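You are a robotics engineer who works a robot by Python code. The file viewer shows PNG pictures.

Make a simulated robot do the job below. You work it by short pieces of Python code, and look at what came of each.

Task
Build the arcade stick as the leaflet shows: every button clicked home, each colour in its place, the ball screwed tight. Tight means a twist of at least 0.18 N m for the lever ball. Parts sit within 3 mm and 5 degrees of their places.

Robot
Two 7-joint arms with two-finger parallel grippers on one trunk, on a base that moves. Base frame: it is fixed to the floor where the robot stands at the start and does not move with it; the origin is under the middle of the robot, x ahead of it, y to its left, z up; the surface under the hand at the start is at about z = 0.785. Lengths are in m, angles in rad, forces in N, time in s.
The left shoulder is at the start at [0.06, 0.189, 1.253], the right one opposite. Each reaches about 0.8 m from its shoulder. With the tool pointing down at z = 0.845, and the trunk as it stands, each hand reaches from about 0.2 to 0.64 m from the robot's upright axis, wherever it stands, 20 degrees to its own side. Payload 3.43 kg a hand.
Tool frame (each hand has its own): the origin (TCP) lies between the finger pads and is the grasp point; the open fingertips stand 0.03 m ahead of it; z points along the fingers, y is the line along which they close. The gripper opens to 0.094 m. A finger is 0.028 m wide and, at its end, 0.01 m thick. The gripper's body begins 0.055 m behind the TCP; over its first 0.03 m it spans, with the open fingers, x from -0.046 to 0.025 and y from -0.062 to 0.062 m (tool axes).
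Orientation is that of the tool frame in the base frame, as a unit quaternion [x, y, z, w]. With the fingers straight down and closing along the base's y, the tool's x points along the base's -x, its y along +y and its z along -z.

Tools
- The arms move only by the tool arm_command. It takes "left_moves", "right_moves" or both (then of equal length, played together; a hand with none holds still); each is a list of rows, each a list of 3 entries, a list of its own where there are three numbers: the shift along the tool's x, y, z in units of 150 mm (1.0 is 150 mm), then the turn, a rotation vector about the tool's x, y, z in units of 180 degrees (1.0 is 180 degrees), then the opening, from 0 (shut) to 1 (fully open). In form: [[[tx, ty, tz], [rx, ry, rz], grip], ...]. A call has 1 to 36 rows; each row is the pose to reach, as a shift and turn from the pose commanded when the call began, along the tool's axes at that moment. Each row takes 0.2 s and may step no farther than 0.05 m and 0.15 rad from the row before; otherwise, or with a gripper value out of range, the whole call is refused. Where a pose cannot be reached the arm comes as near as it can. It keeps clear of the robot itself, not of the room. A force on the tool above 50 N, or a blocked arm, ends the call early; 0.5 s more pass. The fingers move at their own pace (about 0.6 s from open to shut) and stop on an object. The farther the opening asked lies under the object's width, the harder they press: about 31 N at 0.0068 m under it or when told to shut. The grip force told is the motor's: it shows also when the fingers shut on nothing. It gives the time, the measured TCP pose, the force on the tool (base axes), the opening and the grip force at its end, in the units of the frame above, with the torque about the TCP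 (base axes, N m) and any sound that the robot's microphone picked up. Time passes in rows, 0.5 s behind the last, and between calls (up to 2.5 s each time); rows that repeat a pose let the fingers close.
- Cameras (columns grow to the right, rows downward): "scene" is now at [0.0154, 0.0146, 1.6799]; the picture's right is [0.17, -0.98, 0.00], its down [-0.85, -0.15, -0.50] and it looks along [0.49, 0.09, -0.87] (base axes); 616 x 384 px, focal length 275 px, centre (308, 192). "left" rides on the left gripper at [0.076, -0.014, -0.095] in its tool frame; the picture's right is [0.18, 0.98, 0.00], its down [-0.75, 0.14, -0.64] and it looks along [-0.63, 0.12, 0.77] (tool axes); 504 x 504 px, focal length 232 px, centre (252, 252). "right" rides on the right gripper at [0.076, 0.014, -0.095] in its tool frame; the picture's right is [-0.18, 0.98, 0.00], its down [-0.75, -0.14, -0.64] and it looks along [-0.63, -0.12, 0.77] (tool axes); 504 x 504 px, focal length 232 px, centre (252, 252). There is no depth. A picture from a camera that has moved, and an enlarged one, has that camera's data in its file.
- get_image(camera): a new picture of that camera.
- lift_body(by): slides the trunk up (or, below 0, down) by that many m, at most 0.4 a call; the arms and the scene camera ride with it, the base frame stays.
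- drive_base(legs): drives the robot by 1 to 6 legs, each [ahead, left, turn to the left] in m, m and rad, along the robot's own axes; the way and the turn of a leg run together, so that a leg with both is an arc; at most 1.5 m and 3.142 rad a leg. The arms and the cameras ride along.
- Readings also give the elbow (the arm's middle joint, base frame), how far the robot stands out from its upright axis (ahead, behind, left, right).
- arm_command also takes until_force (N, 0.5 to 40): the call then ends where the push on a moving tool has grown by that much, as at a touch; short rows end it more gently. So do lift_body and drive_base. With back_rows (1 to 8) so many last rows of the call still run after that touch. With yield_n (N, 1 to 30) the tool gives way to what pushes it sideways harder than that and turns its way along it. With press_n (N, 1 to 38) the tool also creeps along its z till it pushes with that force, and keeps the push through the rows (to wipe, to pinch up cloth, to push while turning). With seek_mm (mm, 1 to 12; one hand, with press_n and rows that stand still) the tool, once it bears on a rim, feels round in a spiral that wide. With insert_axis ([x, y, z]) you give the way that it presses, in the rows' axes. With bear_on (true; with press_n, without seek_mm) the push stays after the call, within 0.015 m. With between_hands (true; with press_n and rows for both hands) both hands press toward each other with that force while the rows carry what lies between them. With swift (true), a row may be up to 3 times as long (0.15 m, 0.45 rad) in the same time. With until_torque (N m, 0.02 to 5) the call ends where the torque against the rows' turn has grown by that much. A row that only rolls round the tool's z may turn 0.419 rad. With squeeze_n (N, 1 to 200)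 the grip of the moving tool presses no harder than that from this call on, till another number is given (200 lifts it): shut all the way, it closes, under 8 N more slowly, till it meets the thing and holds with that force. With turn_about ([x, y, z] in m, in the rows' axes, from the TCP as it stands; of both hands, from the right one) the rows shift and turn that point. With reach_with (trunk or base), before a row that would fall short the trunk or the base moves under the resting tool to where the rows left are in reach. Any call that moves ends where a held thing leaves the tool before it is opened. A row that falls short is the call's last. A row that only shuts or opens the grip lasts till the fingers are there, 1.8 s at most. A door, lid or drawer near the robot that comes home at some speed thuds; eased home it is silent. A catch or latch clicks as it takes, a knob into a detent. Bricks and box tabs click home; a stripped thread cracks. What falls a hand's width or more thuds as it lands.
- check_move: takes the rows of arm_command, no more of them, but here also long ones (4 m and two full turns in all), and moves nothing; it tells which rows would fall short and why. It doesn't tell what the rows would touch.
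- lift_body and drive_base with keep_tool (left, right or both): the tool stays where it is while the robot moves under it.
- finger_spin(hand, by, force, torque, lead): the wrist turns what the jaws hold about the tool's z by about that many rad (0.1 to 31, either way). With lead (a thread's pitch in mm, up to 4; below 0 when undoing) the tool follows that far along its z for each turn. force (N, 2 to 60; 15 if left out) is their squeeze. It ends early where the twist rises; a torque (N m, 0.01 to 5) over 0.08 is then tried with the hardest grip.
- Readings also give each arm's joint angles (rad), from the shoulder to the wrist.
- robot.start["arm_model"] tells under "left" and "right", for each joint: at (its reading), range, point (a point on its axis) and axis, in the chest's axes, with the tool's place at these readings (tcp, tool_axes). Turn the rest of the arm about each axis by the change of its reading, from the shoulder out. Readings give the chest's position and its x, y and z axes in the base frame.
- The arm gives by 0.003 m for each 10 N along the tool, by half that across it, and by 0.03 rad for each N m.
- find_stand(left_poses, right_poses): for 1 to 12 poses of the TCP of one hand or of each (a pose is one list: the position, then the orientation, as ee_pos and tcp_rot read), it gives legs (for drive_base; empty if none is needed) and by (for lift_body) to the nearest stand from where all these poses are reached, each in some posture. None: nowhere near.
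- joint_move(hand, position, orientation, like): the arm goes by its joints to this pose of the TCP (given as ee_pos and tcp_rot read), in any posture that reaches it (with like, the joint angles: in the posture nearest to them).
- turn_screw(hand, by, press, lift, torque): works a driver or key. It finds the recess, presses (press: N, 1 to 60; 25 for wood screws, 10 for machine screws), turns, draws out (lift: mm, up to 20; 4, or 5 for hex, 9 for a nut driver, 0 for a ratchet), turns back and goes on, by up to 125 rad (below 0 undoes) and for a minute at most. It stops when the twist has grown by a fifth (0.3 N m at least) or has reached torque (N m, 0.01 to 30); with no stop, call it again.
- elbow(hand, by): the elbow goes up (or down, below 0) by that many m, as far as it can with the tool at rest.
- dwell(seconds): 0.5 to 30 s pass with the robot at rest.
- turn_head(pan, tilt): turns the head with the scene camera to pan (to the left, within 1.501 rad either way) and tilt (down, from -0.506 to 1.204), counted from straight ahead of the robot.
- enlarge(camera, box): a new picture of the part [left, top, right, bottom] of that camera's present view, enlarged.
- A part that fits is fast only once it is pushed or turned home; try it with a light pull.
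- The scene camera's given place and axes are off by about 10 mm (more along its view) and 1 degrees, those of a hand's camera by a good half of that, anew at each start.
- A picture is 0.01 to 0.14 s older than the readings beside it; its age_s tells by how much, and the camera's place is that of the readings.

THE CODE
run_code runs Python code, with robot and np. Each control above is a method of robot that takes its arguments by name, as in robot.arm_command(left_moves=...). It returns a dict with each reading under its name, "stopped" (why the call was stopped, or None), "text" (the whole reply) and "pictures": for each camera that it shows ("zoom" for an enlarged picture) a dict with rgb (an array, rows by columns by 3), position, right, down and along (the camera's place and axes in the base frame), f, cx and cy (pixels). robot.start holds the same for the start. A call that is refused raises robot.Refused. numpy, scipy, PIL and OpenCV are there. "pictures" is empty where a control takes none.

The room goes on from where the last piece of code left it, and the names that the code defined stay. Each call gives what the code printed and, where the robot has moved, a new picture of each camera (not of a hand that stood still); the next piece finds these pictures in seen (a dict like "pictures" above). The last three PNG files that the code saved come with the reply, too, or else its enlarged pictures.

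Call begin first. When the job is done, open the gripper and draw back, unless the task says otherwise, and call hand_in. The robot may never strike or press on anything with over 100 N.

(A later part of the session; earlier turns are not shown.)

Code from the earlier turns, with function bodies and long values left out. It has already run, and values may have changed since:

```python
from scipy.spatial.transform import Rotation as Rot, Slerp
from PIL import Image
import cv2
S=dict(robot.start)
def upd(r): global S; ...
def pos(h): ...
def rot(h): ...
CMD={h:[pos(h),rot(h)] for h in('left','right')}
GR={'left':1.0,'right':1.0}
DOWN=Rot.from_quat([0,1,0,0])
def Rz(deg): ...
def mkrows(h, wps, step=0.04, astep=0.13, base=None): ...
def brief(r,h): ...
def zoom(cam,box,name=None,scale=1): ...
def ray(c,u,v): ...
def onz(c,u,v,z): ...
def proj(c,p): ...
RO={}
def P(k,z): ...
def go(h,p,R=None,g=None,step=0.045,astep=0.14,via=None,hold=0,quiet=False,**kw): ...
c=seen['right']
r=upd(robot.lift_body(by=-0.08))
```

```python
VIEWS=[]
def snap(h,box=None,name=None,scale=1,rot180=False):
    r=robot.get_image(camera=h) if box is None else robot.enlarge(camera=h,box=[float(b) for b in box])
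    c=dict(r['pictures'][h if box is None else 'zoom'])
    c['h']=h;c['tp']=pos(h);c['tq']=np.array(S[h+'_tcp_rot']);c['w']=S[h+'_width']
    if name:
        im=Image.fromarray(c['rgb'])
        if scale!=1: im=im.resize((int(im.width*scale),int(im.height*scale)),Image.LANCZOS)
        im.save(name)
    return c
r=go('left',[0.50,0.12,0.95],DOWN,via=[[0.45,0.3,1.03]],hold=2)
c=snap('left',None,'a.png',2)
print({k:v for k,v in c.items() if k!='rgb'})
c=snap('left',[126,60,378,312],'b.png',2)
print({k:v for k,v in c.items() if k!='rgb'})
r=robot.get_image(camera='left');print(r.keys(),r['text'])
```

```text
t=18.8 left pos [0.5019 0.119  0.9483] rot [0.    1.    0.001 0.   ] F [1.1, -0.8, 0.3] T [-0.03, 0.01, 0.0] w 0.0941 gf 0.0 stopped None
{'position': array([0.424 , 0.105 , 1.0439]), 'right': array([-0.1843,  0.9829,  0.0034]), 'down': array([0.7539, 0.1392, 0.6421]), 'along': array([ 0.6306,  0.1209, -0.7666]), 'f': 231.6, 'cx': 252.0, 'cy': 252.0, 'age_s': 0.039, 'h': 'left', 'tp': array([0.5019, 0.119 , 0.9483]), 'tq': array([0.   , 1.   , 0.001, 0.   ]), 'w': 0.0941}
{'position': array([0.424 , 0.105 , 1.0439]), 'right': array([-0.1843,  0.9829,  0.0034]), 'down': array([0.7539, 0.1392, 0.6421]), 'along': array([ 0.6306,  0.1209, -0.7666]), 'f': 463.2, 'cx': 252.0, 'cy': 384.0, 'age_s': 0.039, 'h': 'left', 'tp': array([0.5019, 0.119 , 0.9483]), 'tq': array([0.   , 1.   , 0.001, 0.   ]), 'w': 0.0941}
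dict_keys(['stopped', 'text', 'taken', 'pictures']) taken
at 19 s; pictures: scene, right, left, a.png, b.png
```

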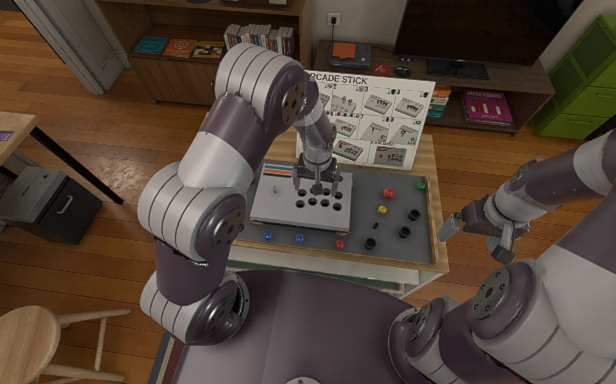

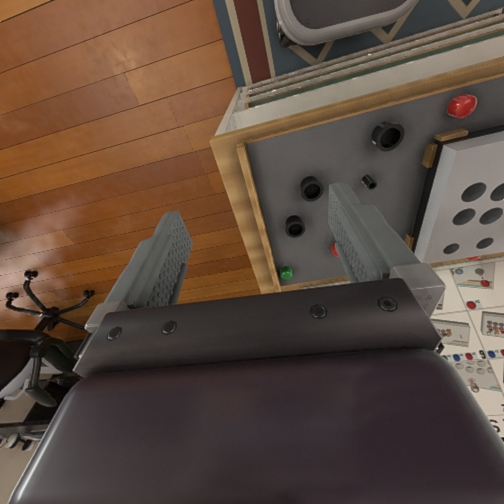

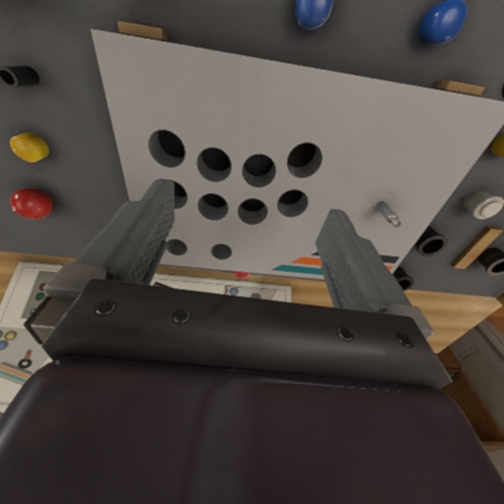

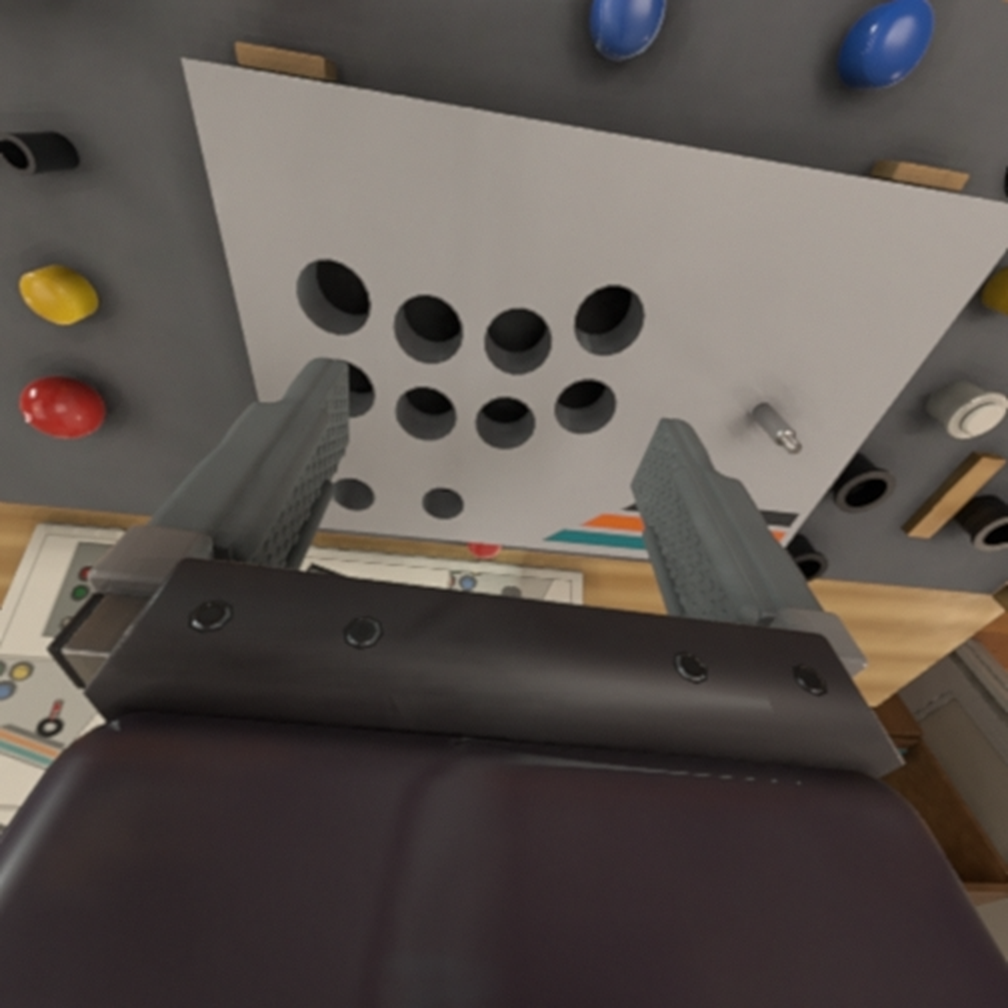

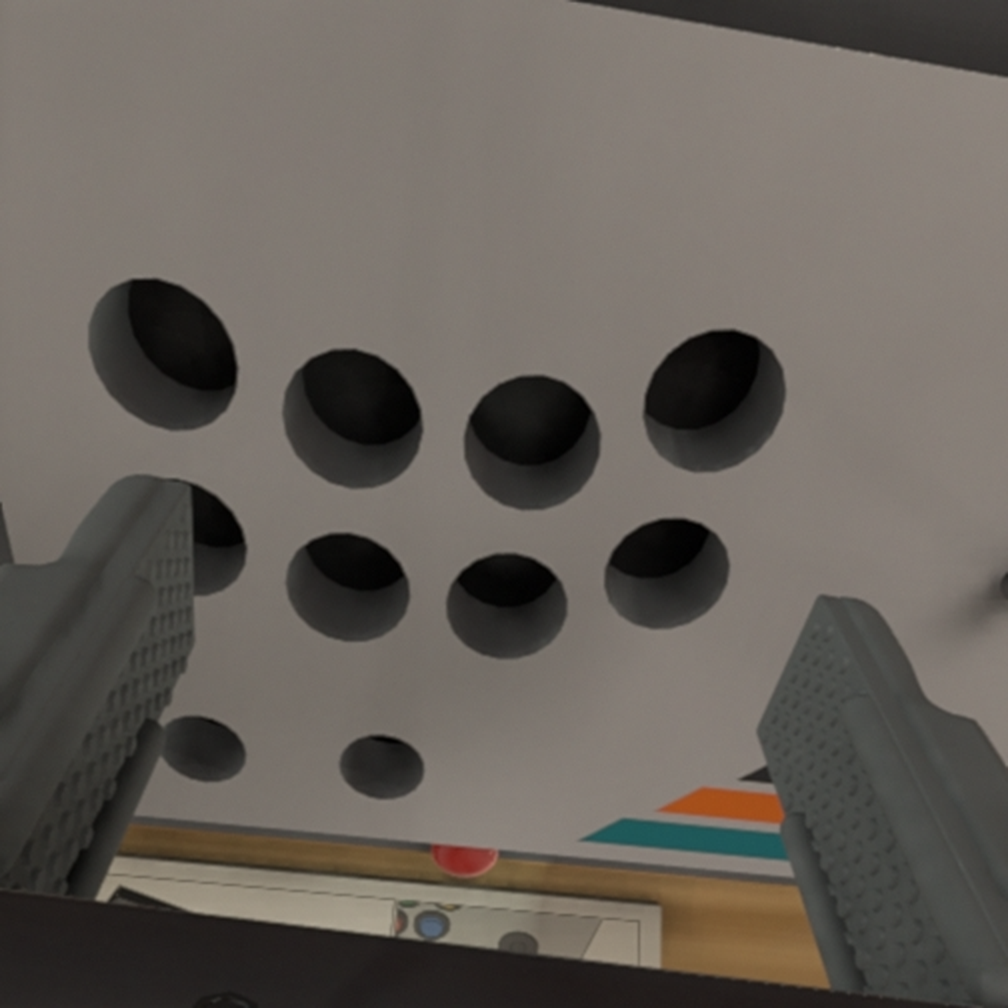

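```python
HK=['w1','w2','b1','b2','b3','b4','f1','f2','f3','f4']
def calview(h):
    c=snap(h)
    uv=proj(c,np.array([RO[k] for k in HK]))
    lo=uv.min(0)-35;hi=uv.max(0)+35
    s=max(hi-lo);s=min(max(s,120),500);m=(lo+hi)/2
    l=np.clip(m[0]-s/2,0,504-s);t=np.clip(m[1]-s/2,0,504-s)
    z=snap(h,[int(l),int(t),int(l)+int(s),int(t)+int(s)])
    z['full']=c
    VIEWS.append(z);return z
def Ry(d): return Rot.from_euler('y',d,degrees=True)
def Rx(d): return Rot.from_euler('x',d,degrees=True)
calview('left')
poses=[([0.55,0.10,0.92],DOWN),([0.56,0.08,0.98],DOWN),([0.53,0.11,0.93],Rz(45)*DOWN),([0.53,0.13,0.93],Rz(90)*DOWN),([0.53,0.11,0.97],Rz(0)*DOWN*Ry(15)),([0.53,0.10,0.93],Rz(-45)*DOWN),([0.53,0.08,0.93],Rz(-90)*DOWN),([0.47,0.16,0.96],Rz(-20)*DOWN*Ry(-10)),([0.52,0.09,0.90],DOWN)]
for p,R in poses:
    r=go('left',p,R,hold=2);calview('left')
def montage(ims,name,cols=3,sz=504):
    n=len(ims);rows=(n+cols-1)//cols
    M=Image.new('RGB',(cols*sz,rows*sz))
    for i,a in enumerate(ims): M.paste(Image.fromarray(a).resize((sz,sz),Image.LANCZOS),((i%cols)*sz,(i//cols)*sz))
    M.save(name)
montage([v['rgb'] for v in VIEWS],'a.png',4,380)
for v in VIEWS:
    R=Rot.from_quat(v['tq']);print(np.round(R.inv().apply(v['position']-v['tp']),4),np.round(R.inv().apply(v['along']),4),np.round(R.inv().apply(v['right']),4))
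```

```text
t=19.7 left pos [0.5492 0.0995 0.9216] rot [0.    1.    0.002 0.   ] F [-0.5, -0.1, 0.6] T [-0.02, -0.01, 0.02] w 0.0941 gf 0.1 stopped None
t=20.9 left pos [0.5612 0.0803 0.9809] rot [0.    1.    0.002 0.   ] F [0.6, 1.5, 0.3] T [0.0, 0.03, -0.01] w 0.0941 gf 0.1 stopped None
t=22.5 left pos [0.5289 0.1106 0.9305] rot [-0.384  0.923  0.    -0.002] F [0.3, 0.0, -0.3] T [-0.03, -0.01, -0.04] w 0.0941 gf 0.1 stopped None
t=24.2 left pos [0.5329 0.1296 0.9314] rot [-0.706  0.708  0.001 -0.001] F [-0.6, 0.6, 0.8] T [-0.01, -0.01, -0.02] w 0.0941 gf 0.1 stopped None
t=27.8 left pos [0.529  0.1104 0.9702] rot [ 0.001  0.991 -0.001 -0.131] F [-0.8, -0.8, -1.1] T [0.0, -0.02, 0.0] w 0.0941 gf 0.0 stopped None
t=29.6 left pos [0.5307 0.1003 0.9307] rot [ 0.384  0.923  0.    -0.002] F [-0.4, -0.8, -0.3] T [0.04, 0.01, 0.01] w 0.0941 gf 0.1 stopped None
t=31.3 left pos [0.532  0.0789 0.9303] rot [ 0.708  0.706 -0.001 -0.002] F [0.3, 0.3, 0.3] T [-0.01, -0.01, 0.04] w 0.0941 gf 0.1 stopped None
t=33.7 left pos [0.4689 0.1591 0.9598] rot [ 0.171  0.981 -0.018  0.086] F [0.6, -0.3, 0.3] T [-0.02, 0.01, -0.01] w 0.0941 gf 0.0 stopped None
t=35.0 left pos [0.5203 0.0893 0.9012] rot [ 0.002  1.     0.002 -0.002] F [-0.4, 0.1, -0.1] T [0.02, 0.02, -0.01] w 0.0941 gf 0.1 stopped None
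[ 0.0779 -0.0138 -0.0956] [-0.6306  0.1194  0.7668] [ 0.1843  0.9829 -0.0014]
[ 0.0757 -0.015  -0.0945] [-0.6307  0.1188  0.7669] [0.1851 0.9827 0.    ]
[ 0.0763 -0.0144 -0.0943] [-0.6317  0.1173  0.7664] [0.184  0.983  0.0012]
[ 0.0754 -0.0157 -0.0949] [-0.6308  0.1191  0.7668] [1.863e-01 9.825e-01 7.000e-04]
[ 0.0761 -0.0132 -0.0951] [-0.6315  0.1204  0.7659] [ 0.186   0.9825 -0.0012]
[ 0.0749 -0.0147 -0.0955] [-0.6304  0.1206  0.7668] [ 0.1867  0.9825 -0.0011]
[ 0.0771 -0.0155 -0.0955] [-0.6321  0.1198  0.7657] [1.871e-01 9.824e-01 7.000e-04]
[ 0.0771 -0.0158 -0.0939] [-0.6294  0.1173  0.7682] [ 1.824e-01  9.832e-01 -7.000e-04]
[ 0.0767 -0.014  -0.0945] [-0.6326  0.1186  0.7652] [1.844e-01 9.828e-01 1.000e-04]
[ 0.0764 -0.0143 -0.0938] [-0.6323  0.118   0.7656] [0.1853 0.9827 0.0015]
at 35 s; pictures: scene, left, a.png
```

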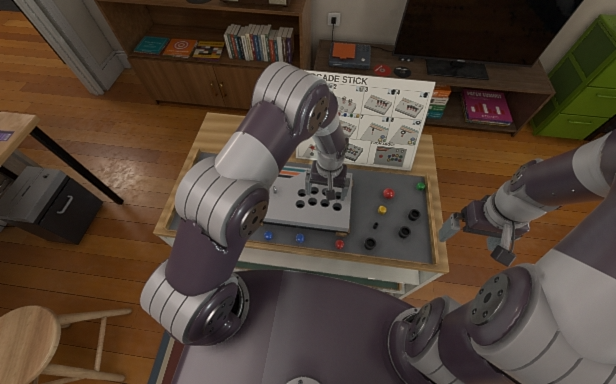

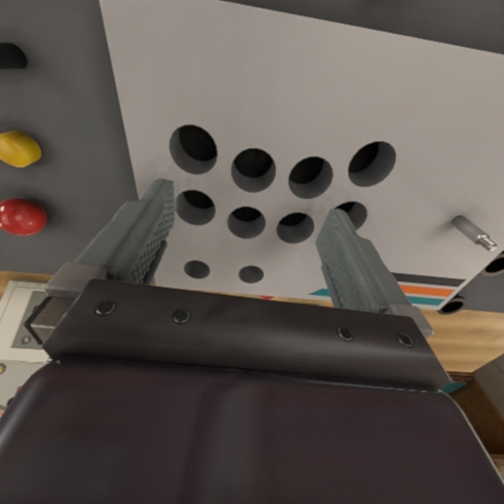

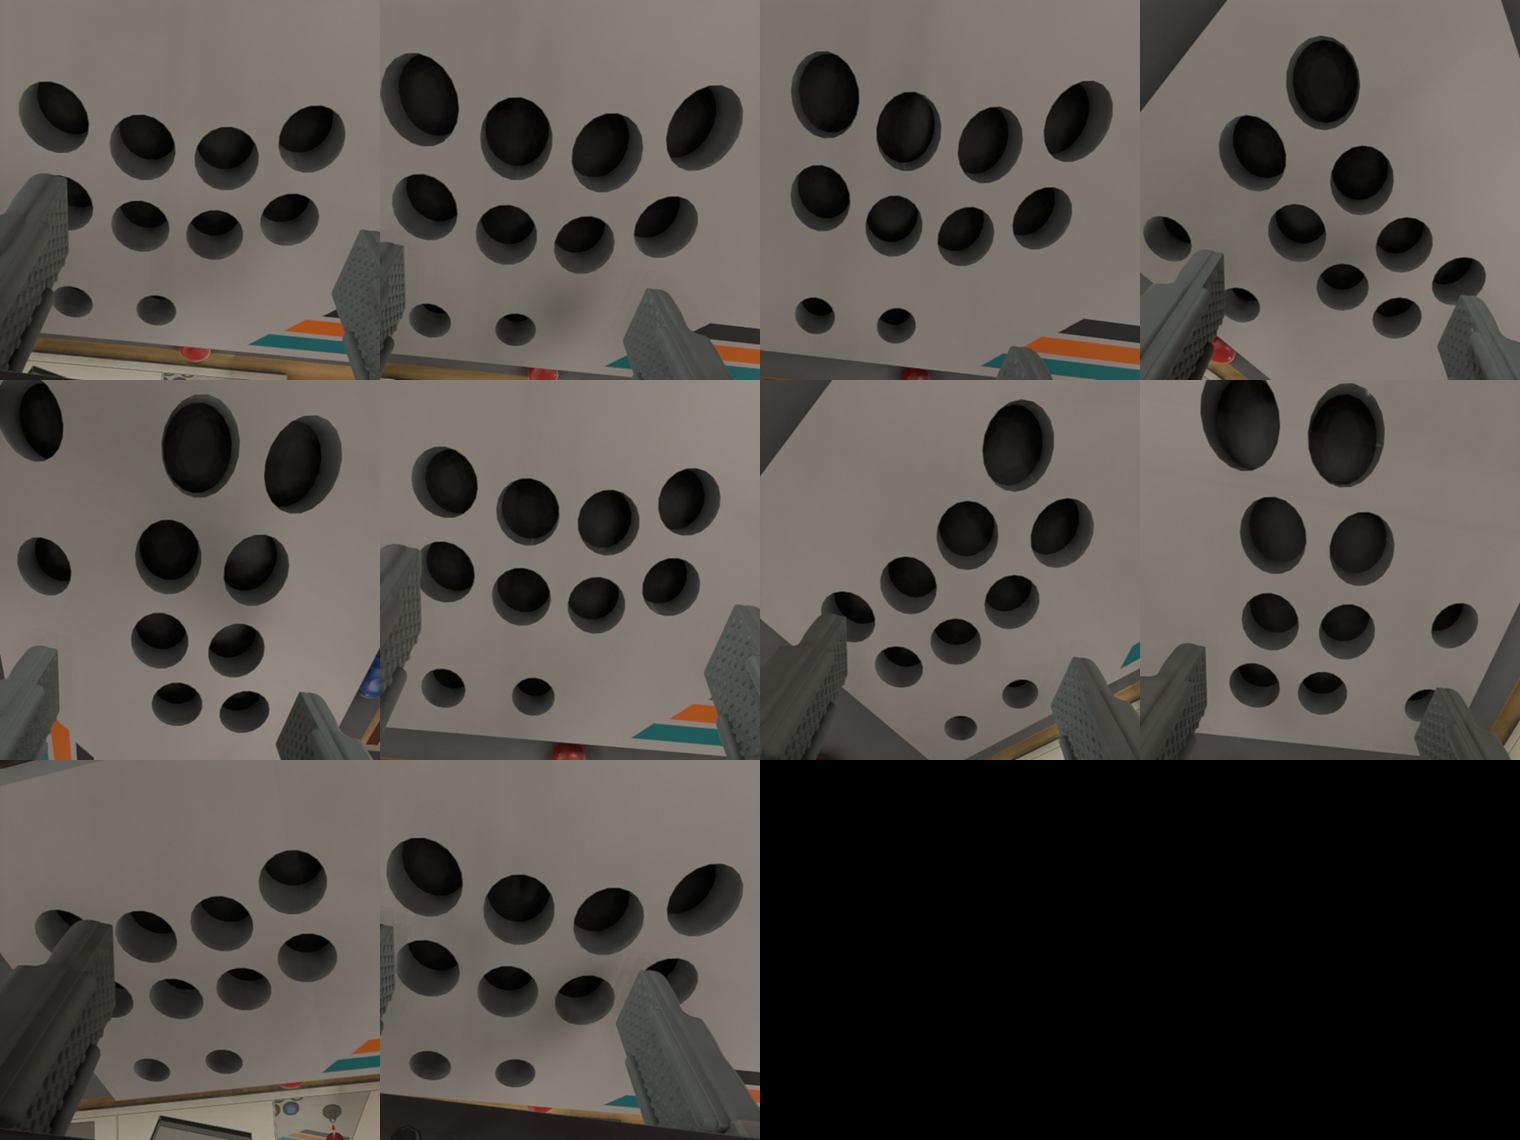

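```python
from scipy.optimize import least_squares
from scipy import ndimage as ndi
from skimage import measure
```

```text
Traceback (most recent call last):
  File "code12", line 4, in <module>
    from skimage import measure
ModuleNotFoundError: No module named 'skimage'
at 35 s; pictures: none, as the robot has not moved
```

```python
from scipy.optimize import least_squares
from scipy import ndimage as ndi
def blobs(c):
    g=cv2.GaussianBlur(c['rgb'][:,:,0].astype(np.float32),(0,0),0.8)
    bg=np.median(g[g>np.percentile(g,45)])
    m=(g<bg*0.74).astype(np.uint8)
    cs,_=cv2.findContours(m,cv2.RETR_EXTERNAL,cv2.CHAIN_APPROX_NONE)
    out=[]
    for k in cs:
        if len(k)<50 or cv2.contourArea(k)<300: continue
        pts=k[:,0,:].astype(float)
        if pts.min()<2 or pts.max()>501: continue
        (x,y),(a,b),t=cv2.fitEllipse(k)
        if abs(cv2.contourArea(k)/(np.pi*a*b/4)-1)>0.02: continue
        th=np.linspace(0,2*np.pi,60,endpoint=False);t=np.radians(t)
        Rm=np.array([[np.cos(t),-np.sin(t)],[np.sin(t),np.cos(t)]])
        e=np.stack([a/2*np.cos(th),b/2*np.sin(th)],1)@Rm.T+[x,y]
        n=np.stack([np.cos(th)/a,np.sin(th)/b],1)@Rm.T;n/=np.linalg.norm(n,axis=1)[:,None]
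        s=np.arange(-4,4.01,0.25);E=[]
        for p,nn in zip(e,n):
            q=p+s[:,None]*nn;v=ndi.map_coordinates(g,[q[:,1],q[:,0]],order=1)
            mid=(v[:4].mean()+v[-4:].mean())/2
            i=np.where((v[:-1]<mid)&(v[1:]>=mid))[0]
            if len(i)==0: continue
            i=i[-1];E.append(p+nn*(s[i]+0.25*(mid-v[i])/(v[i+1]-v[i])))
        out.append((np.array([x,y])+0.5,np.array(E)+0.5))
    return out
def assoc(c,H,tol=0.012):
    bl=blobs(c);z=H[0,2]
    pw=np.array([onz(c,*b[0],z) for b in bl])[:,:2]
    best=None
    for p in pw:
        for hh in H[:,:2]:
            o=hh-p
            if np.linalg.norm(o)>0.025: continue
            d=np.linalg.norm((pw+o)[:,None]-H[None,:,:2],axis=2).min(1)
            sc=np.minimum(d,0.01).sum()
            if best is None or sc<best[0]: best=(sc,o)
    o=best[1];obs={}
    for b,p in zip(bl,pw):
        d=np.linalg.norm(p+o-H[:,:2],axis=1)
        if d.min()<tol: obs[int(d.argmin())]=b[1]
    return obs,o
H0=np.array([RO[k] for k in HK])
for v in VIEWS:
    v['obs'],o=assoc(v,H0);print(sorted(v['obs']),np.round(o,4))
```

```text
[0, 2, 3, 4, 6, 7, 8, 9] [-0.0105  0.0013]
[0, 1, 2, 3, 4, 5, 6, 7, 8] [-0.0128  0.0022]
[0, 1, 2, 3, 4, 5, 6, 7, 8, 9] [-0.0102  0.0014]
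[1, 2, 3, 4, 5, 7, 8, 9] [-0.0132  0.0003]
[0, 2, 3, 4, 5, 6, 7, 8, 9] [-0.0097  0.0007]
[0, 1, 2, 3, 4, 6, 7, 8, 9] [-0.0105  0.0019]
[0, 1, 2, 3, 4, 5, 6, 7, 8] [-0.0119  0.0049]
[0, 2, 3, 4, 5, 7, 8, 9] [-0.0099  0.0033]
[0, 1, 2, 3, 4, 6, 7, 8] [-0.0175  0.0053]
[0, 1, 3, 4, 6, 7, 8, 9] [-0.015   0.0008]
at 35 s; pictures: none, as the robot has not moved
```

```python
def camR(c):
    M=np.stack([c['right'],c['down'],c['along']],1);return Rot.from_matrix(M)
NOM={}
def nominal(h):
    V=[v for v in VIEWS if v['h']==h]
    t=np.mean([Rot.from_quat(v['tq']).inv().apply(v['position']-v['tp']) for v in V],0)
    R=Rot.concatenate([Rot.from_quat(v['tq']).inv()*camR(v) for v in V]).mean()
    NOM[h]=(t,R)
nominal('left');print(NOM['left'][0],NOM['left'][1].as_matrix())
def srcpose(v,src):
    t,R=NOM[v['h']];Rt=Rot.from_quat(v['tq'])
    a=(np.array(v['position']),camR(v));b=(v['tp']+Rt.apply(t),Rt*R)
    if src=='cam': return a
    if src=='tool': return b
    return ((a[0]+b[0])/2,Rot.concatenate([a[1],b[1]]).mean())
def BA(V,src,hands,fitf=False,sp=0.0006,sr=0.0012):
    nh=len(hands);n=len(V)
    SP=[srcpose(v,src) for v in V]
    def unpack(x):
        return x[:20].reshape(10,2),x[20],x[21:23],x[23:23+8*nh].reshape(nh,8),x[23+8*nh:].reshape(n,6)
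    def res(x):
        Hh,zp,rad,E,N=unpack(x);out=[]
        for v,(p,R),nz in zip(V,SP,N):
            e=E[hands.index(v['h'])]
            pc=p+R.apply(e[:3])+nz[:3];Rc=(Rot.from_rotvec(nz[3:])*R*Rot.from_rotvec(e[3:6])).as_matrix()
            for k,pts in v['obs'].items():
                pts=pts[::3]
                f=v['f']*(1+e[6])
                xy=np.stack([(pts[:,0]-v['cx'])/f,(pts[:,1]-v['cy'])/f],1)
                xy=xy*(1+e[7]*(xy**2).sum(1))[:,None]
                d=np.c_[xy,np.ones(len(pts))]@Rc.T
                w=pc+d*((zp-pc[2])/d[:,2])[:,None]
                out.append((np.linalg.norm(w[:,:2]-Hh[k],axis=1)-rad[0 if k<2 else 1])/0.0003)
        out.append((N[:,:3]/sp).ravel());out.append((N[:,3:]/sr).ravel())
        out.append((E[:,:3]/0.005).ravel());out.append((E[:,3:6]/0.012).ravel());out.append((E[:,6:]/(0.02 if fitf else 1e-6)).ravel())
        return np.concatenate(out)
    x0=np.r_[(H0[:,:2]+[0.01,0]).ravel(),0.83,0.012,0.015,np.zeros(8*nh+6*n)]
    s=least_squares(res,x0,x_scale=0.001)
    Hh,zp,rad,E,N=unpack(s.x)
    cov=np.linalg.inv(s.jac.T@s.jac);sd=np.sqrt(np.diag(cov))
    m=len(s.fun)-6*n-8*nh
    print(src,'cost',round(s.cost,1),'edge rms mm',np.round(s.fun[:m].std()*0.3,3),'zp',round(zp,4),'+-',round(sd[20],4),'rad',np.round(rad,5),'\n E',np.round(E,4),'\n sd',np.round(sd[23:31],4),'\n noise',np.round(N.std(0),4))
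    return Hh,zp,rad,E,N
for src in('cam','tool','avg'): out=BA(VIEWS,src,['left'])
out=BA(VIEWS,'avg',['left'],True)
print(np.round(out[0],4))
```

```text
[ 0.07634999 -0.01466064 -0.09476007] [[ 1.85175112e-01 -7.53186410e-01 -6.31205521e-01]
 [ 9.82705540e-01  1.41917302e-01  1.18950838e-01]
 [-1.31702028e-05 -6.42315897e-01  7.66440009e-01]]
cam cost 49.1 edge rms mm 0.064 zp 0.8444 +- 0.0019 rad [0.01191 0.01492] 
 E [[ 0.0012  0.0006 -0.0002 -0.0056 -0.0027  0.0017 -0.     -0.    ]] 
 sd [0.0005 0.0013 0.0018 0.0008 0.0031 0.0036 0.     0.    ] 
 noise [0.0004 0.0002 0.0005 0.0004 0.0004 0.0008]
tool cost 54.7 edge rms mm 0.063 zp 0.8477 +- 0.0019 rad [0.01187 0.01486] 
 E [[ 0.0005  0.0026 -0.0019 -0.006  -0.0009 -0.0005 -0.     -0.    ]] 
 sd [0.0005 0.0013 0.0018 0.0008 0.0032 0.0036 0.     0.    ] 
 noise [0.0006 0.0004 0.0006 0.0003 0.0005 0.0009]
avg cost 45.0 edge rms mm 0.063 zp 0.846 +- 0.0019 rad [0.01189 0.01489] 
 E [[ 0.0008  0.0016 -0.0011 -0.0058 -0.0018  0.0006 -0.     -0.    ]] 
 sd [0.0005 0.0013 0.0018 0.0008 0.0032 0.0036 0.     0.    ] 
 noise [0.0003 0.0003 0.0005 0.0002 0.0003 0.0006]
avg cost 41.4 edge rms mm 0.06 zp 0.846 +- 0.0019 rad [0.01192 0.01492] 
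 E [[ 0.0009  0.0018 -0.001  -0.0058 -0.0019  0.0007 -0.0033 -0.0006]] 
 sd [0.0005 0.0013 0.0018 0.0009 0.0032 0.0036 0.0031 0.0018] 
 noise [0.0003 0.0003 0.0005 0.0002 0.0003 0.0007]
[[0.5987 0.1031]
 [0.6012 0.053 ]
 [0.5252 0.1646]
 [0.5411 0.1283]
 [0.5431 0.0893]
 [0.537  0.0498]
 [0.4842 0.1625]
 [0.5001 0.1262]
 [0.5021 0.0872]
 [0.496  0.0478]]
at 35 s; pictures: none, as the robot has not moved
```

```python
r=go('left',[0.47,0.22,0.895],DOWN,g=0.0,via=[[0.49,0.15,0.92]],hold=3)
cl=snap('left',[168,130,336,298],'a.png',2)
r=go('left',[0.47,0.22,0.865],DOWN,step=0.002,until_force=3)
c=snap('left');print(srcpose(c,'cam')[0]-Rot.from_quat(c['tq']).apply(NOM['left'][0]))
r=go('left',[0.47,0.22,0.92],DOWN)
```

```text
t=36.4 left pos [0.4707 0.2182 0.8964] rot [ 0.001  1.    -0.002 -0.001] F [0.3, -0.8, 0.4] T [0.0, 0.01, 0.02] w 0.0 gf 24.5 stopped None
t=39.1 left pos [0.4709 0.2201 0.8768] rot [ 0.001  1.    -0.001  0.   ] F [0.2, 2.1, 1.3] T [0.02, -0.03, 0.01] w 0.0 gf 23.9 stopped stopped in row 11 (left hand): the force on the tool changed by as much as was asked; the commanded pose now lies on the row's line, as far along as the tool got
  >> stopped in row 11 (left hand): the force on the tool changed by as much as was asked; the commanded pose now lies on the row's line, as far along as the tool got
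[0.47057897 0.22131836 0.87721095]
t=40.5 left pos [0.4687 0.2192 0.9168] rot [ 0.002  1.    -0.001 -0.001] F [0.3, -0.1, 0.9] T [0.0, -0.01, 0.03] w 0.0 gf 23.7 stopped None
at 41 s; pictures: scene, left, a.png
```

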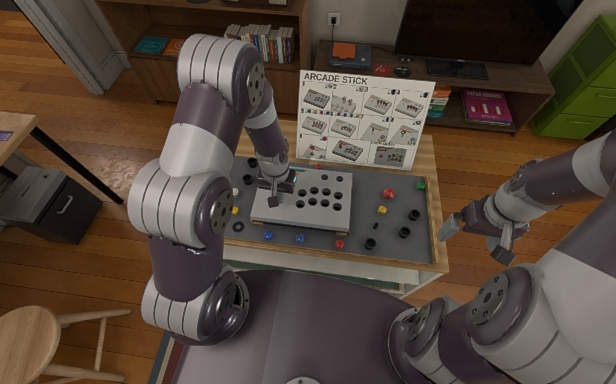

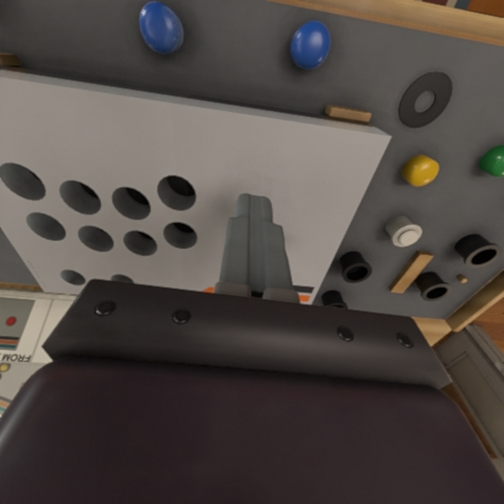

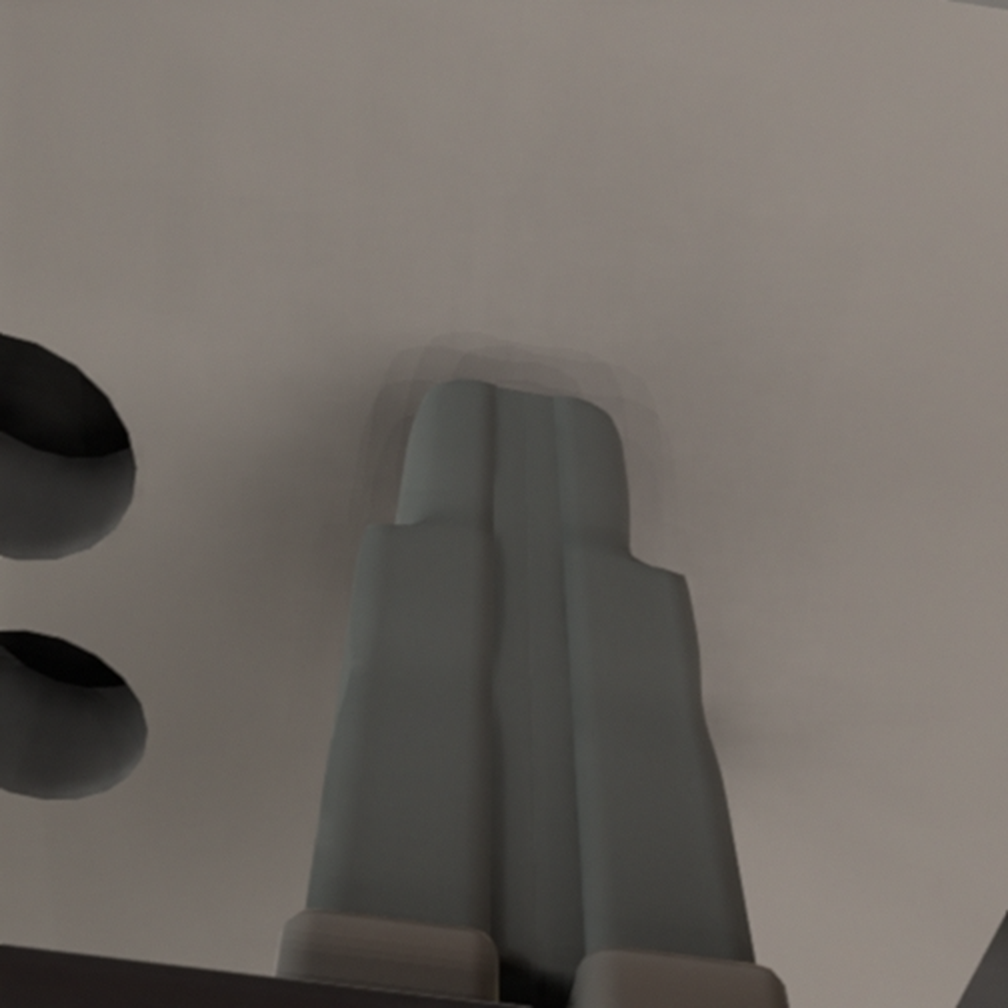

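```python
def resync(h):
    c=snap(h);Rt=Rot.from_quat(c['tq'])
    if h in NOM:
        p,R=srcpose(c,'avg');Rt=R*NOM[h][1].inv();p=p-Rt.apply(NOM[h][0])
    else: p=pos(h)
    CMD[h]=[p,Rt];return c
resync('left')
r=go('left',[0.45,0.45,1.0],DOWN,g=1.0,via=[[0.47,0.24,0.98]])
for i,k in enumerate(HK): RO[k]=np.r_[out[0][i],0.8465]
H0=np.array([RO[k] for k in HK])
resync('right')
r=go('right',[0.50,0.08,0.96],DOWN,via=[[0.45,-0.1,1.03]],hold=2);calview('right')
poses=[([0.55,0.10,0.92],DOWN),([0.56,0.08,0.98],DOWN),([0.53,0.11,0.93],Rz(45)*DOWN),([0.53,0.12,0.93],Rz(90)*DOWN),([0.53,0.11,0.97],Rz(0)*DOWN*Ry(15)),([0.53,0.10,0.93],Rz(-45)*DOWN),([0.53,0.08,0.93],Rz(-90)*DOWN),([0.47,0.12,0.96],Rz(20)*DOWN*Ry(-10)),([0.52,0.11,0.90],DOWN)]
for p,R in poses:
    r=go('right',p,R,hold=2);calview('right')
nominal('right')
for v in VIEWS:
    v['obs'],o=assoc(v,H0);print(sorted(v['obs']),np.round(o,4))
```

```text
t=43.2 left pos [0.4488 0.4506 1.0022] rot [-0.002  1.     0.002 -0.001] F [-0.1, 0.0, 1.1] T [0.03, 0.03, -0.01] w 0.0938 gf 0.1 stopped None
t=46.4 right pos [0.4993 0.0819 0.9675] rot [ 0.001  1.    -0.003  0.   ] F [0.3, 0.2, 0.0] T [0.0, 0.0, -0.02] w 0.0939 gf 0.1 stopped None
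t=47.4 right pos [0.5498 0.1017 0.9273] rot [ 0.001  1.    -0.003  0.   ] F [-0.1, 0.4, -0.2] T [0.02, 0.0, -0.01] w 0.0939 gf 0.0 stopped None
t=48.6 right pos [0.5596 0.0827 0.9852] rot [ 0.001  1.    -0.003  0.   ] F [0.4, -0.5, -0.7] T [-0.02, 0.02, 0.02] w 0.0939 gf 0.1 stopped None
t=50.3 right pos [0.5294 0.1117 0.9355] rot [-0.383  0.924 -0.002  0.   ] F [0.4, -0.1, 0.2] T [0.03, 0.02, -0.03] w 0.0939 gf 0.0 stopped None
t=52.2 right pos [0.53   0.1217 0.9351] rot [ 0.707 -0.707  0.001  0.001] F [-0.1, 0.9, 0.7] T [0.03, 0.01, 0.0] w 0.0939 gf 0.1 stopped None
t=55.1 right pos [0.5292 0.1143 0.9605] rot [-0.255  0.963  0.002 -0.091] F [-0.2, -0.3, 0.4] T [0.01, -0.03, 0.01] w 0.0939 gf 0.1 stopped None
  >> right hand out of reach, approached as far as the arm can: row 9 (row 9: joint 6 at its end (1 is at the shoulder); short by 0.005 m and 0.122 rad)
t=56.7 right pos [0.5357 0.1059 0.9205] rot [0.137 0.989 0.047 0.019] F [0.0, -0.7, -0.6] T [0.01, 0.0, 0.03] w 0.0939 gf 0.2 stopped None
t=58.7 right pos [0.5456 0.0893 0.9188] rot [0.504 0.862 0.049 0.001] F [-0.7, 0.2, 0.2] T [-0.02, 0.01, -0.03] w 0.0939 gf 0.1 stopped None
t=62.1 right pos [0.4713 0.0923 0.9451] rot [-0.415  0.899  0.064  0.121] F [0.7, 0.8, 0.2] T [0.03, -0.03, 0.0] w 0.0939 gf 0.0 stopped None
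t=64.0 right pos [0.5242 0.1137 0.8904] rot [-0.256  0.965  0.035  0.037] F [-1.1, -0.1, 0.6] T [0.02, -0.02, 0.0] w 0.0939 gf 0.1 stopped None
[0, 2, 3, 4, 6, 7, 8, 9] [0.0052 0.001 ]
[0, 1, 2, 3, 4, 5, 6, 7, 8] [0.003  0.0011]
[0, 1, 2, 3, 4, 5, 6, 7, 8, 9] [0.0031 0.0015]
[1, 2, 3, 4, 5, 7, 8, 9] [0.0011 0.0026]
[0, 2, 3, 4, 5, 6, 7, 8, 9] [-0.0007  0.0022]
[0, 1, 2, 3, 4, 6, 7, 8, 9] [ 0.0029 -0.    ]
[0, 1, 2, 3, 4, 5, 6, 7, 8] [ 0.004  -0.0015]
[0, 2, 3, 4, 5, 7, 8, 9] [ 0.0017 -0.004 ]
[0, 1, 2, 3, 4, 6, 7, 8] [ 0.0051 -0.0004]
[0, 1, 3, 4, 6, 7, 8, 9] [0.0047 0.0008]
[0, 1, 3, 4, 5, 6, 7, 8, 9] [ 0.001  -0.0015]
[0, 1, 2, 3, 4, 5, 6, 7, 8, 9] [-0.0002 -0.0024]
[0, 1, 2, 3, 4, 5, 6, 7, 8, 9] [-0.0015 -0.0017]
[0, 2, 3, 4, 5, 7, 8, 9] [ 0.0019 -0.0009]
[0, 1, 2, 3, 4, 5, 6, 7, 8, 9] [ 0.0016 -0.0002]
[0, 2, 3, 4, 5, 6, 7, 8, 9] [ 0.0016 -0.0018]
[0, 1, 2, 3, 4, 6, 7, 8, 9] [-0.0006 -0.0015]
[0, 1, 2, 3, 4, 5, 6, 7, 8] [-0.0027 -0.0026]
[1, 2, 3, 4, 5, 6, 7, 8, 9] [ 0.0031 -0.0018]
[0, 7, 8, 9] [ 0.0003 -0.0026]
at 64 s; pictures: scene, right, left, 100_zoom.png, 103_zoom.png, 106_zoom.png
```

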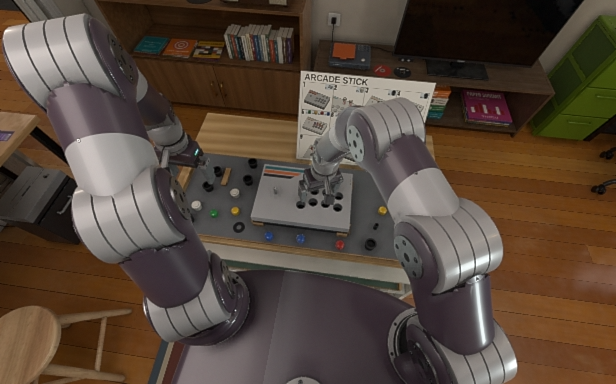

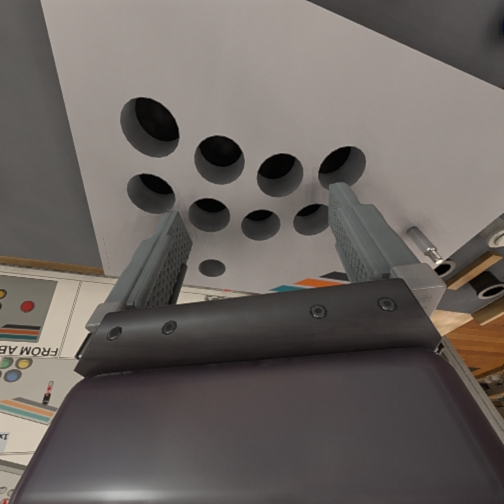

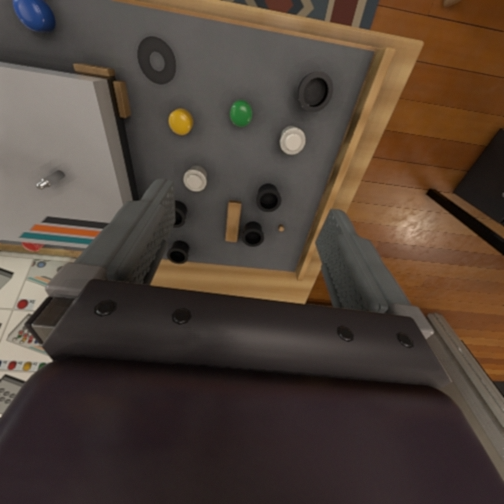

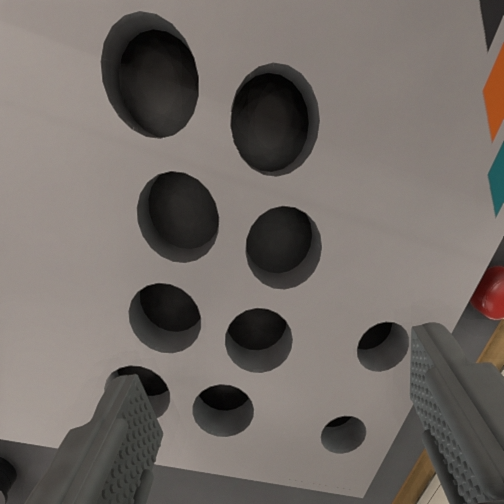

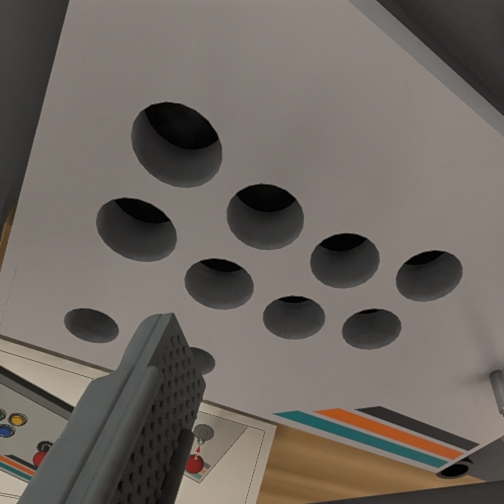

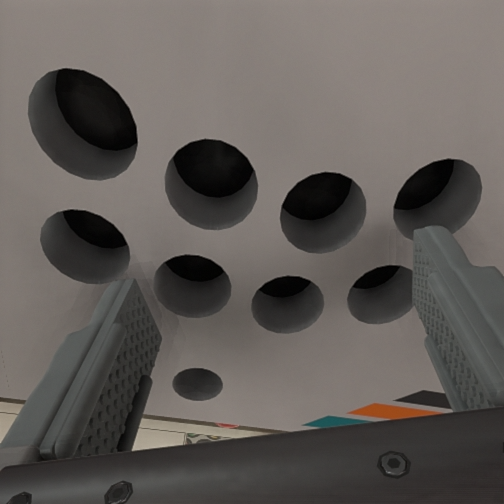

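```python
SKIP=('time','left_','right_','trunk travel','robot x','stands out','chest','head pan','left joints allow','right joints allow')
def extra(r):
    ex=[l for l in r['text'].split('\n') if not any(l.startswith(s) for s in SKIP)]
    if ex: print('  >>',' | '.join(ex))
def brief(r,h):
    R=Rot.from_quat(r[h+'_tcp_rot']);e=(R*DOWN.inv()).as_euler('zyx',degrees=True)
    print('t=%.1f'%r['time'],h,np.round(r[h+'_ee_pos'],4),'ypr',np.round(e,1),'F',r[h+'_ft_force'],'T',r[h+'_wrist_torque'],'w',r[h+'_width'],'gf',r[h+'_grip_force'])
class Stop(Exception): pass
def go(h,p=None,R=None,g=None,step=0.045,astep=0.14,via=None,hold=0,quiet=False,contact=False,check=True,**kw):
    p=CMD[h][0].copy() if p is None else np.array(p,float)
    R=CMD[h][1] if R is None else R
    g=GR[h] if g is None else g
    wps=[(v,R,g) if not isinstance(v,tuple) else (v[0],v[1],g) for v in (via or [])]+[(p,R,g)]
    rows=mkrows(h,wps,step,astep)
    rows+=[rows[-1]]*hold
    assert len(rows)<=36,len(rows)
    if check and (np.linalg.norm(p-CMD[h][0])>0.008 or (R*CMD[h][1].inv()).magnitude()>0.05):
        t=robot.check_move(**{h+'_moves':rows})['text']
        if 'every row is in reach' not in t: raise Stop(t)
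    r=upd(robot.arm_command(**{h+'_moves':rows},**kw))
    GR[h]=g
    if not quiet: brief(r,h)
    extra(r)
    e=pos(h)-p;er=(rot(h)*R.inv()).as_rotvec()
    if r['stopped'] or 'press_n' in kw or 'out of reach' in r['text']:
        CMD[h]=[pos(h),rot(h) if np.linalg.norm(er)>0.02 else R]
    elif contact: CMD[h]=[p,R]
    else:
        k=np.where(np.abs(e)>0.0016,0.9,0.3);kr=np.where(np.abs(er)>0.008,0.9,0.3)
        CMD[h]=[p+k*e,Rot.from_rotvec(kr*er)*R]
    if 'out of reach' in r['text'] or (r['stopped'] and not any(k in kw for k in('until_force','until_torque','seek_mm'))): raise Stop(r['text'])
    return r
resync('right')
r=go('right',[0.50,0.08,0.95],DOWN)
r=go('right',[0.50,-0.10,0.98],DOWN)
hands=['left','right']
out=BA(VIEWS,'avg',hands,True)
out=BA(VIEWS,'avg',hands,False)
print(np.round(out[0],4))
```

```text
t=65.3 right [0.5003 0.0785 0.9498] ypr [-0.2  0.2 -0.1] F [-0.3, -0.8, -0.8] T [0.04, -0.02, -0.01] w 0.0939 gf 0.1
t=66.8 right [ 0.4999 -0.0978  0.9828] ypr [-0.2  0.1 -0.1] F [-0.3, -0.1, -0.4] T [0.0, -0.02, 0.01] w 0.0939 gf 0.0
avg cost 91.7 edge rms mm 0.063 zp 0.8456 +- 0.0013 rad [0.01188 0.01489] 
 E [[ 0.0006  0.0015 -0.0003 -0.0053 -0.0003 -0.0008 -0.0015 -0.0013]
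 [-0.0009  0.0006 -0.0065 -0.0053 -0.0052  0.0005 -0.0027 -0.0001]] 
 sd [0.0004 0.0009 0.0013 0.0008 0.0021 0.0024 0.0027 0.0017] 
 noise [0.0003 0.0003 0.0004 0.0003 0.0004 0.0005]
avg cost 96.2 edge rms mm 0.065 zp 0.8456 +- 0.0013 rad [0.01186 0.01487] 
 E [[ 0.0005  0.0014 -0.0002 -0.0054  0.     -0.0011 -0.     -0.    ]
 [-0.0009  0.0006 -0.0067 -0.005  -0.0049  0.0002 -0.     -0.    ]] 
 sd [0.0004 0.0009 0.0012 0.0008 0.0021 0.0024 0.     0.    ] 
 noise [0.0003 0.0003 0.0004 0.0003 0.0003 0.0005]
[[0.5985 0.1032]
 [0.6011 0.0534]
 [0.5254 0.1643]
 [0.5412 0.1282]
 [0.5433 0.0893]
 [0.5374 0.05  ]
 [0.4845 0.1621]
 [0.5004 0.126 ]
 [0.5025 0.0872]
 [0.4965 0.0479]]
at 67 s; pictures: scene, right
```

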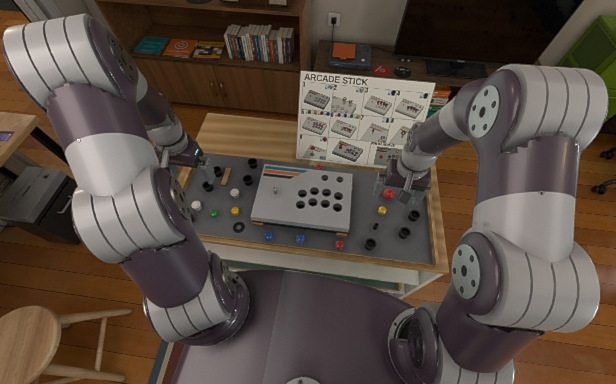

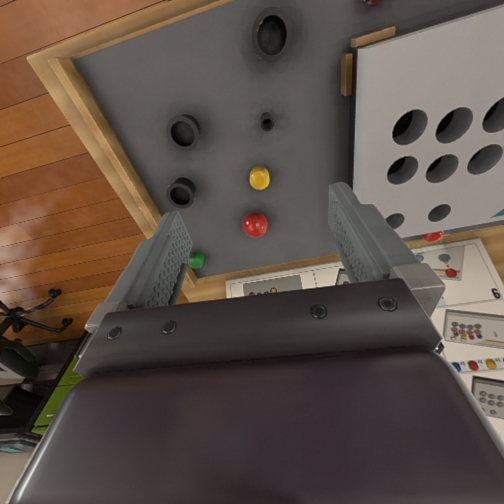

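```python
HOLE={k:np.r_[out[0][i],out[1]] for i,k in enumerate(HK)};ZP=out[1]
H0=np.array([HOLE[k] for k in HK])
EXT={}
for h,e in zip(hands,out[3]):
    t,R=NOM[h];EXT[h]=(t+R.apply(e[:3]),R*Rot.from_rotvec(e[3:6]))
def setcam(c,p,Rt):
    t,R=EXT[c['h']];M=(Rt*R).as_matrix()
    c['position']=p+Rt.apply(t);c['right'],c['down'],c['along']=M[:,0],M[:,1],M[:,2]
    c['P']=p;c['R']=Rt
    return c
def cal(c):
    c=dict(c);h=c['h']
    p,R=srcpose(c,'avg');Rt=R*NOM[h][1].inv();p=p-Rt.apply(NOM[h][0])
    return setcam(c,p,Rt)
def cs(h,box=None,name=None,scale=1): return cal(snap(h,box,name,scale))
def look(h,P,half=0.035,name=None,scale=1,c0=None):
    c=c0 or cs(h);uv=proj(c,P);d=(np.array(P)-c['position'])@c['along']
    s=int(max(42,half/d*c['f']));l=int(np.clip(uv[0]-s,0,504-2*s));t=int(np.clip(uv[1]-s,0,504-2*s))
    return cs(h,[l,t,l+2*s,t+2*s],name,scale)
def tri(obs):
    A=np.zeros((3,3));b=np.zeros(3)
    for c,u,v in obs:
        o,d=ray(c,u,v);M=np.eye(3)-np.outer(d,d);A+=M;b+=M@o
    return np.linalg.solve(A,b)
r=go('left',[0.45,0.43,0.90],DOWN,hold=1)
L1=cs('left',[126,40,378,292],'a.png',2)
r=go('left',[0.55,0.43,0.90],DOWN,hold=1)
L2=cs('left',[126,0,378,252],'b.png',2)
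```

```text
t=67.9 left [0.4498 0.4319 0.9034] ypr [0.2 0.1 0.1] F [-0.3, -0.1, -0.1] T [0.03, -0.05, -0.03] w 0.0938 gf 0.0
t=69.2 left [0.5514 0.43   0.9005] ypr [0.2 0.1 0.2] F [-0.2, -0.2, -0.5] T [-0.01, -0.02, 0.02] w 0.0938 gf 0.1
at 69 s; pictures: scene, left, a.png, b.png
```

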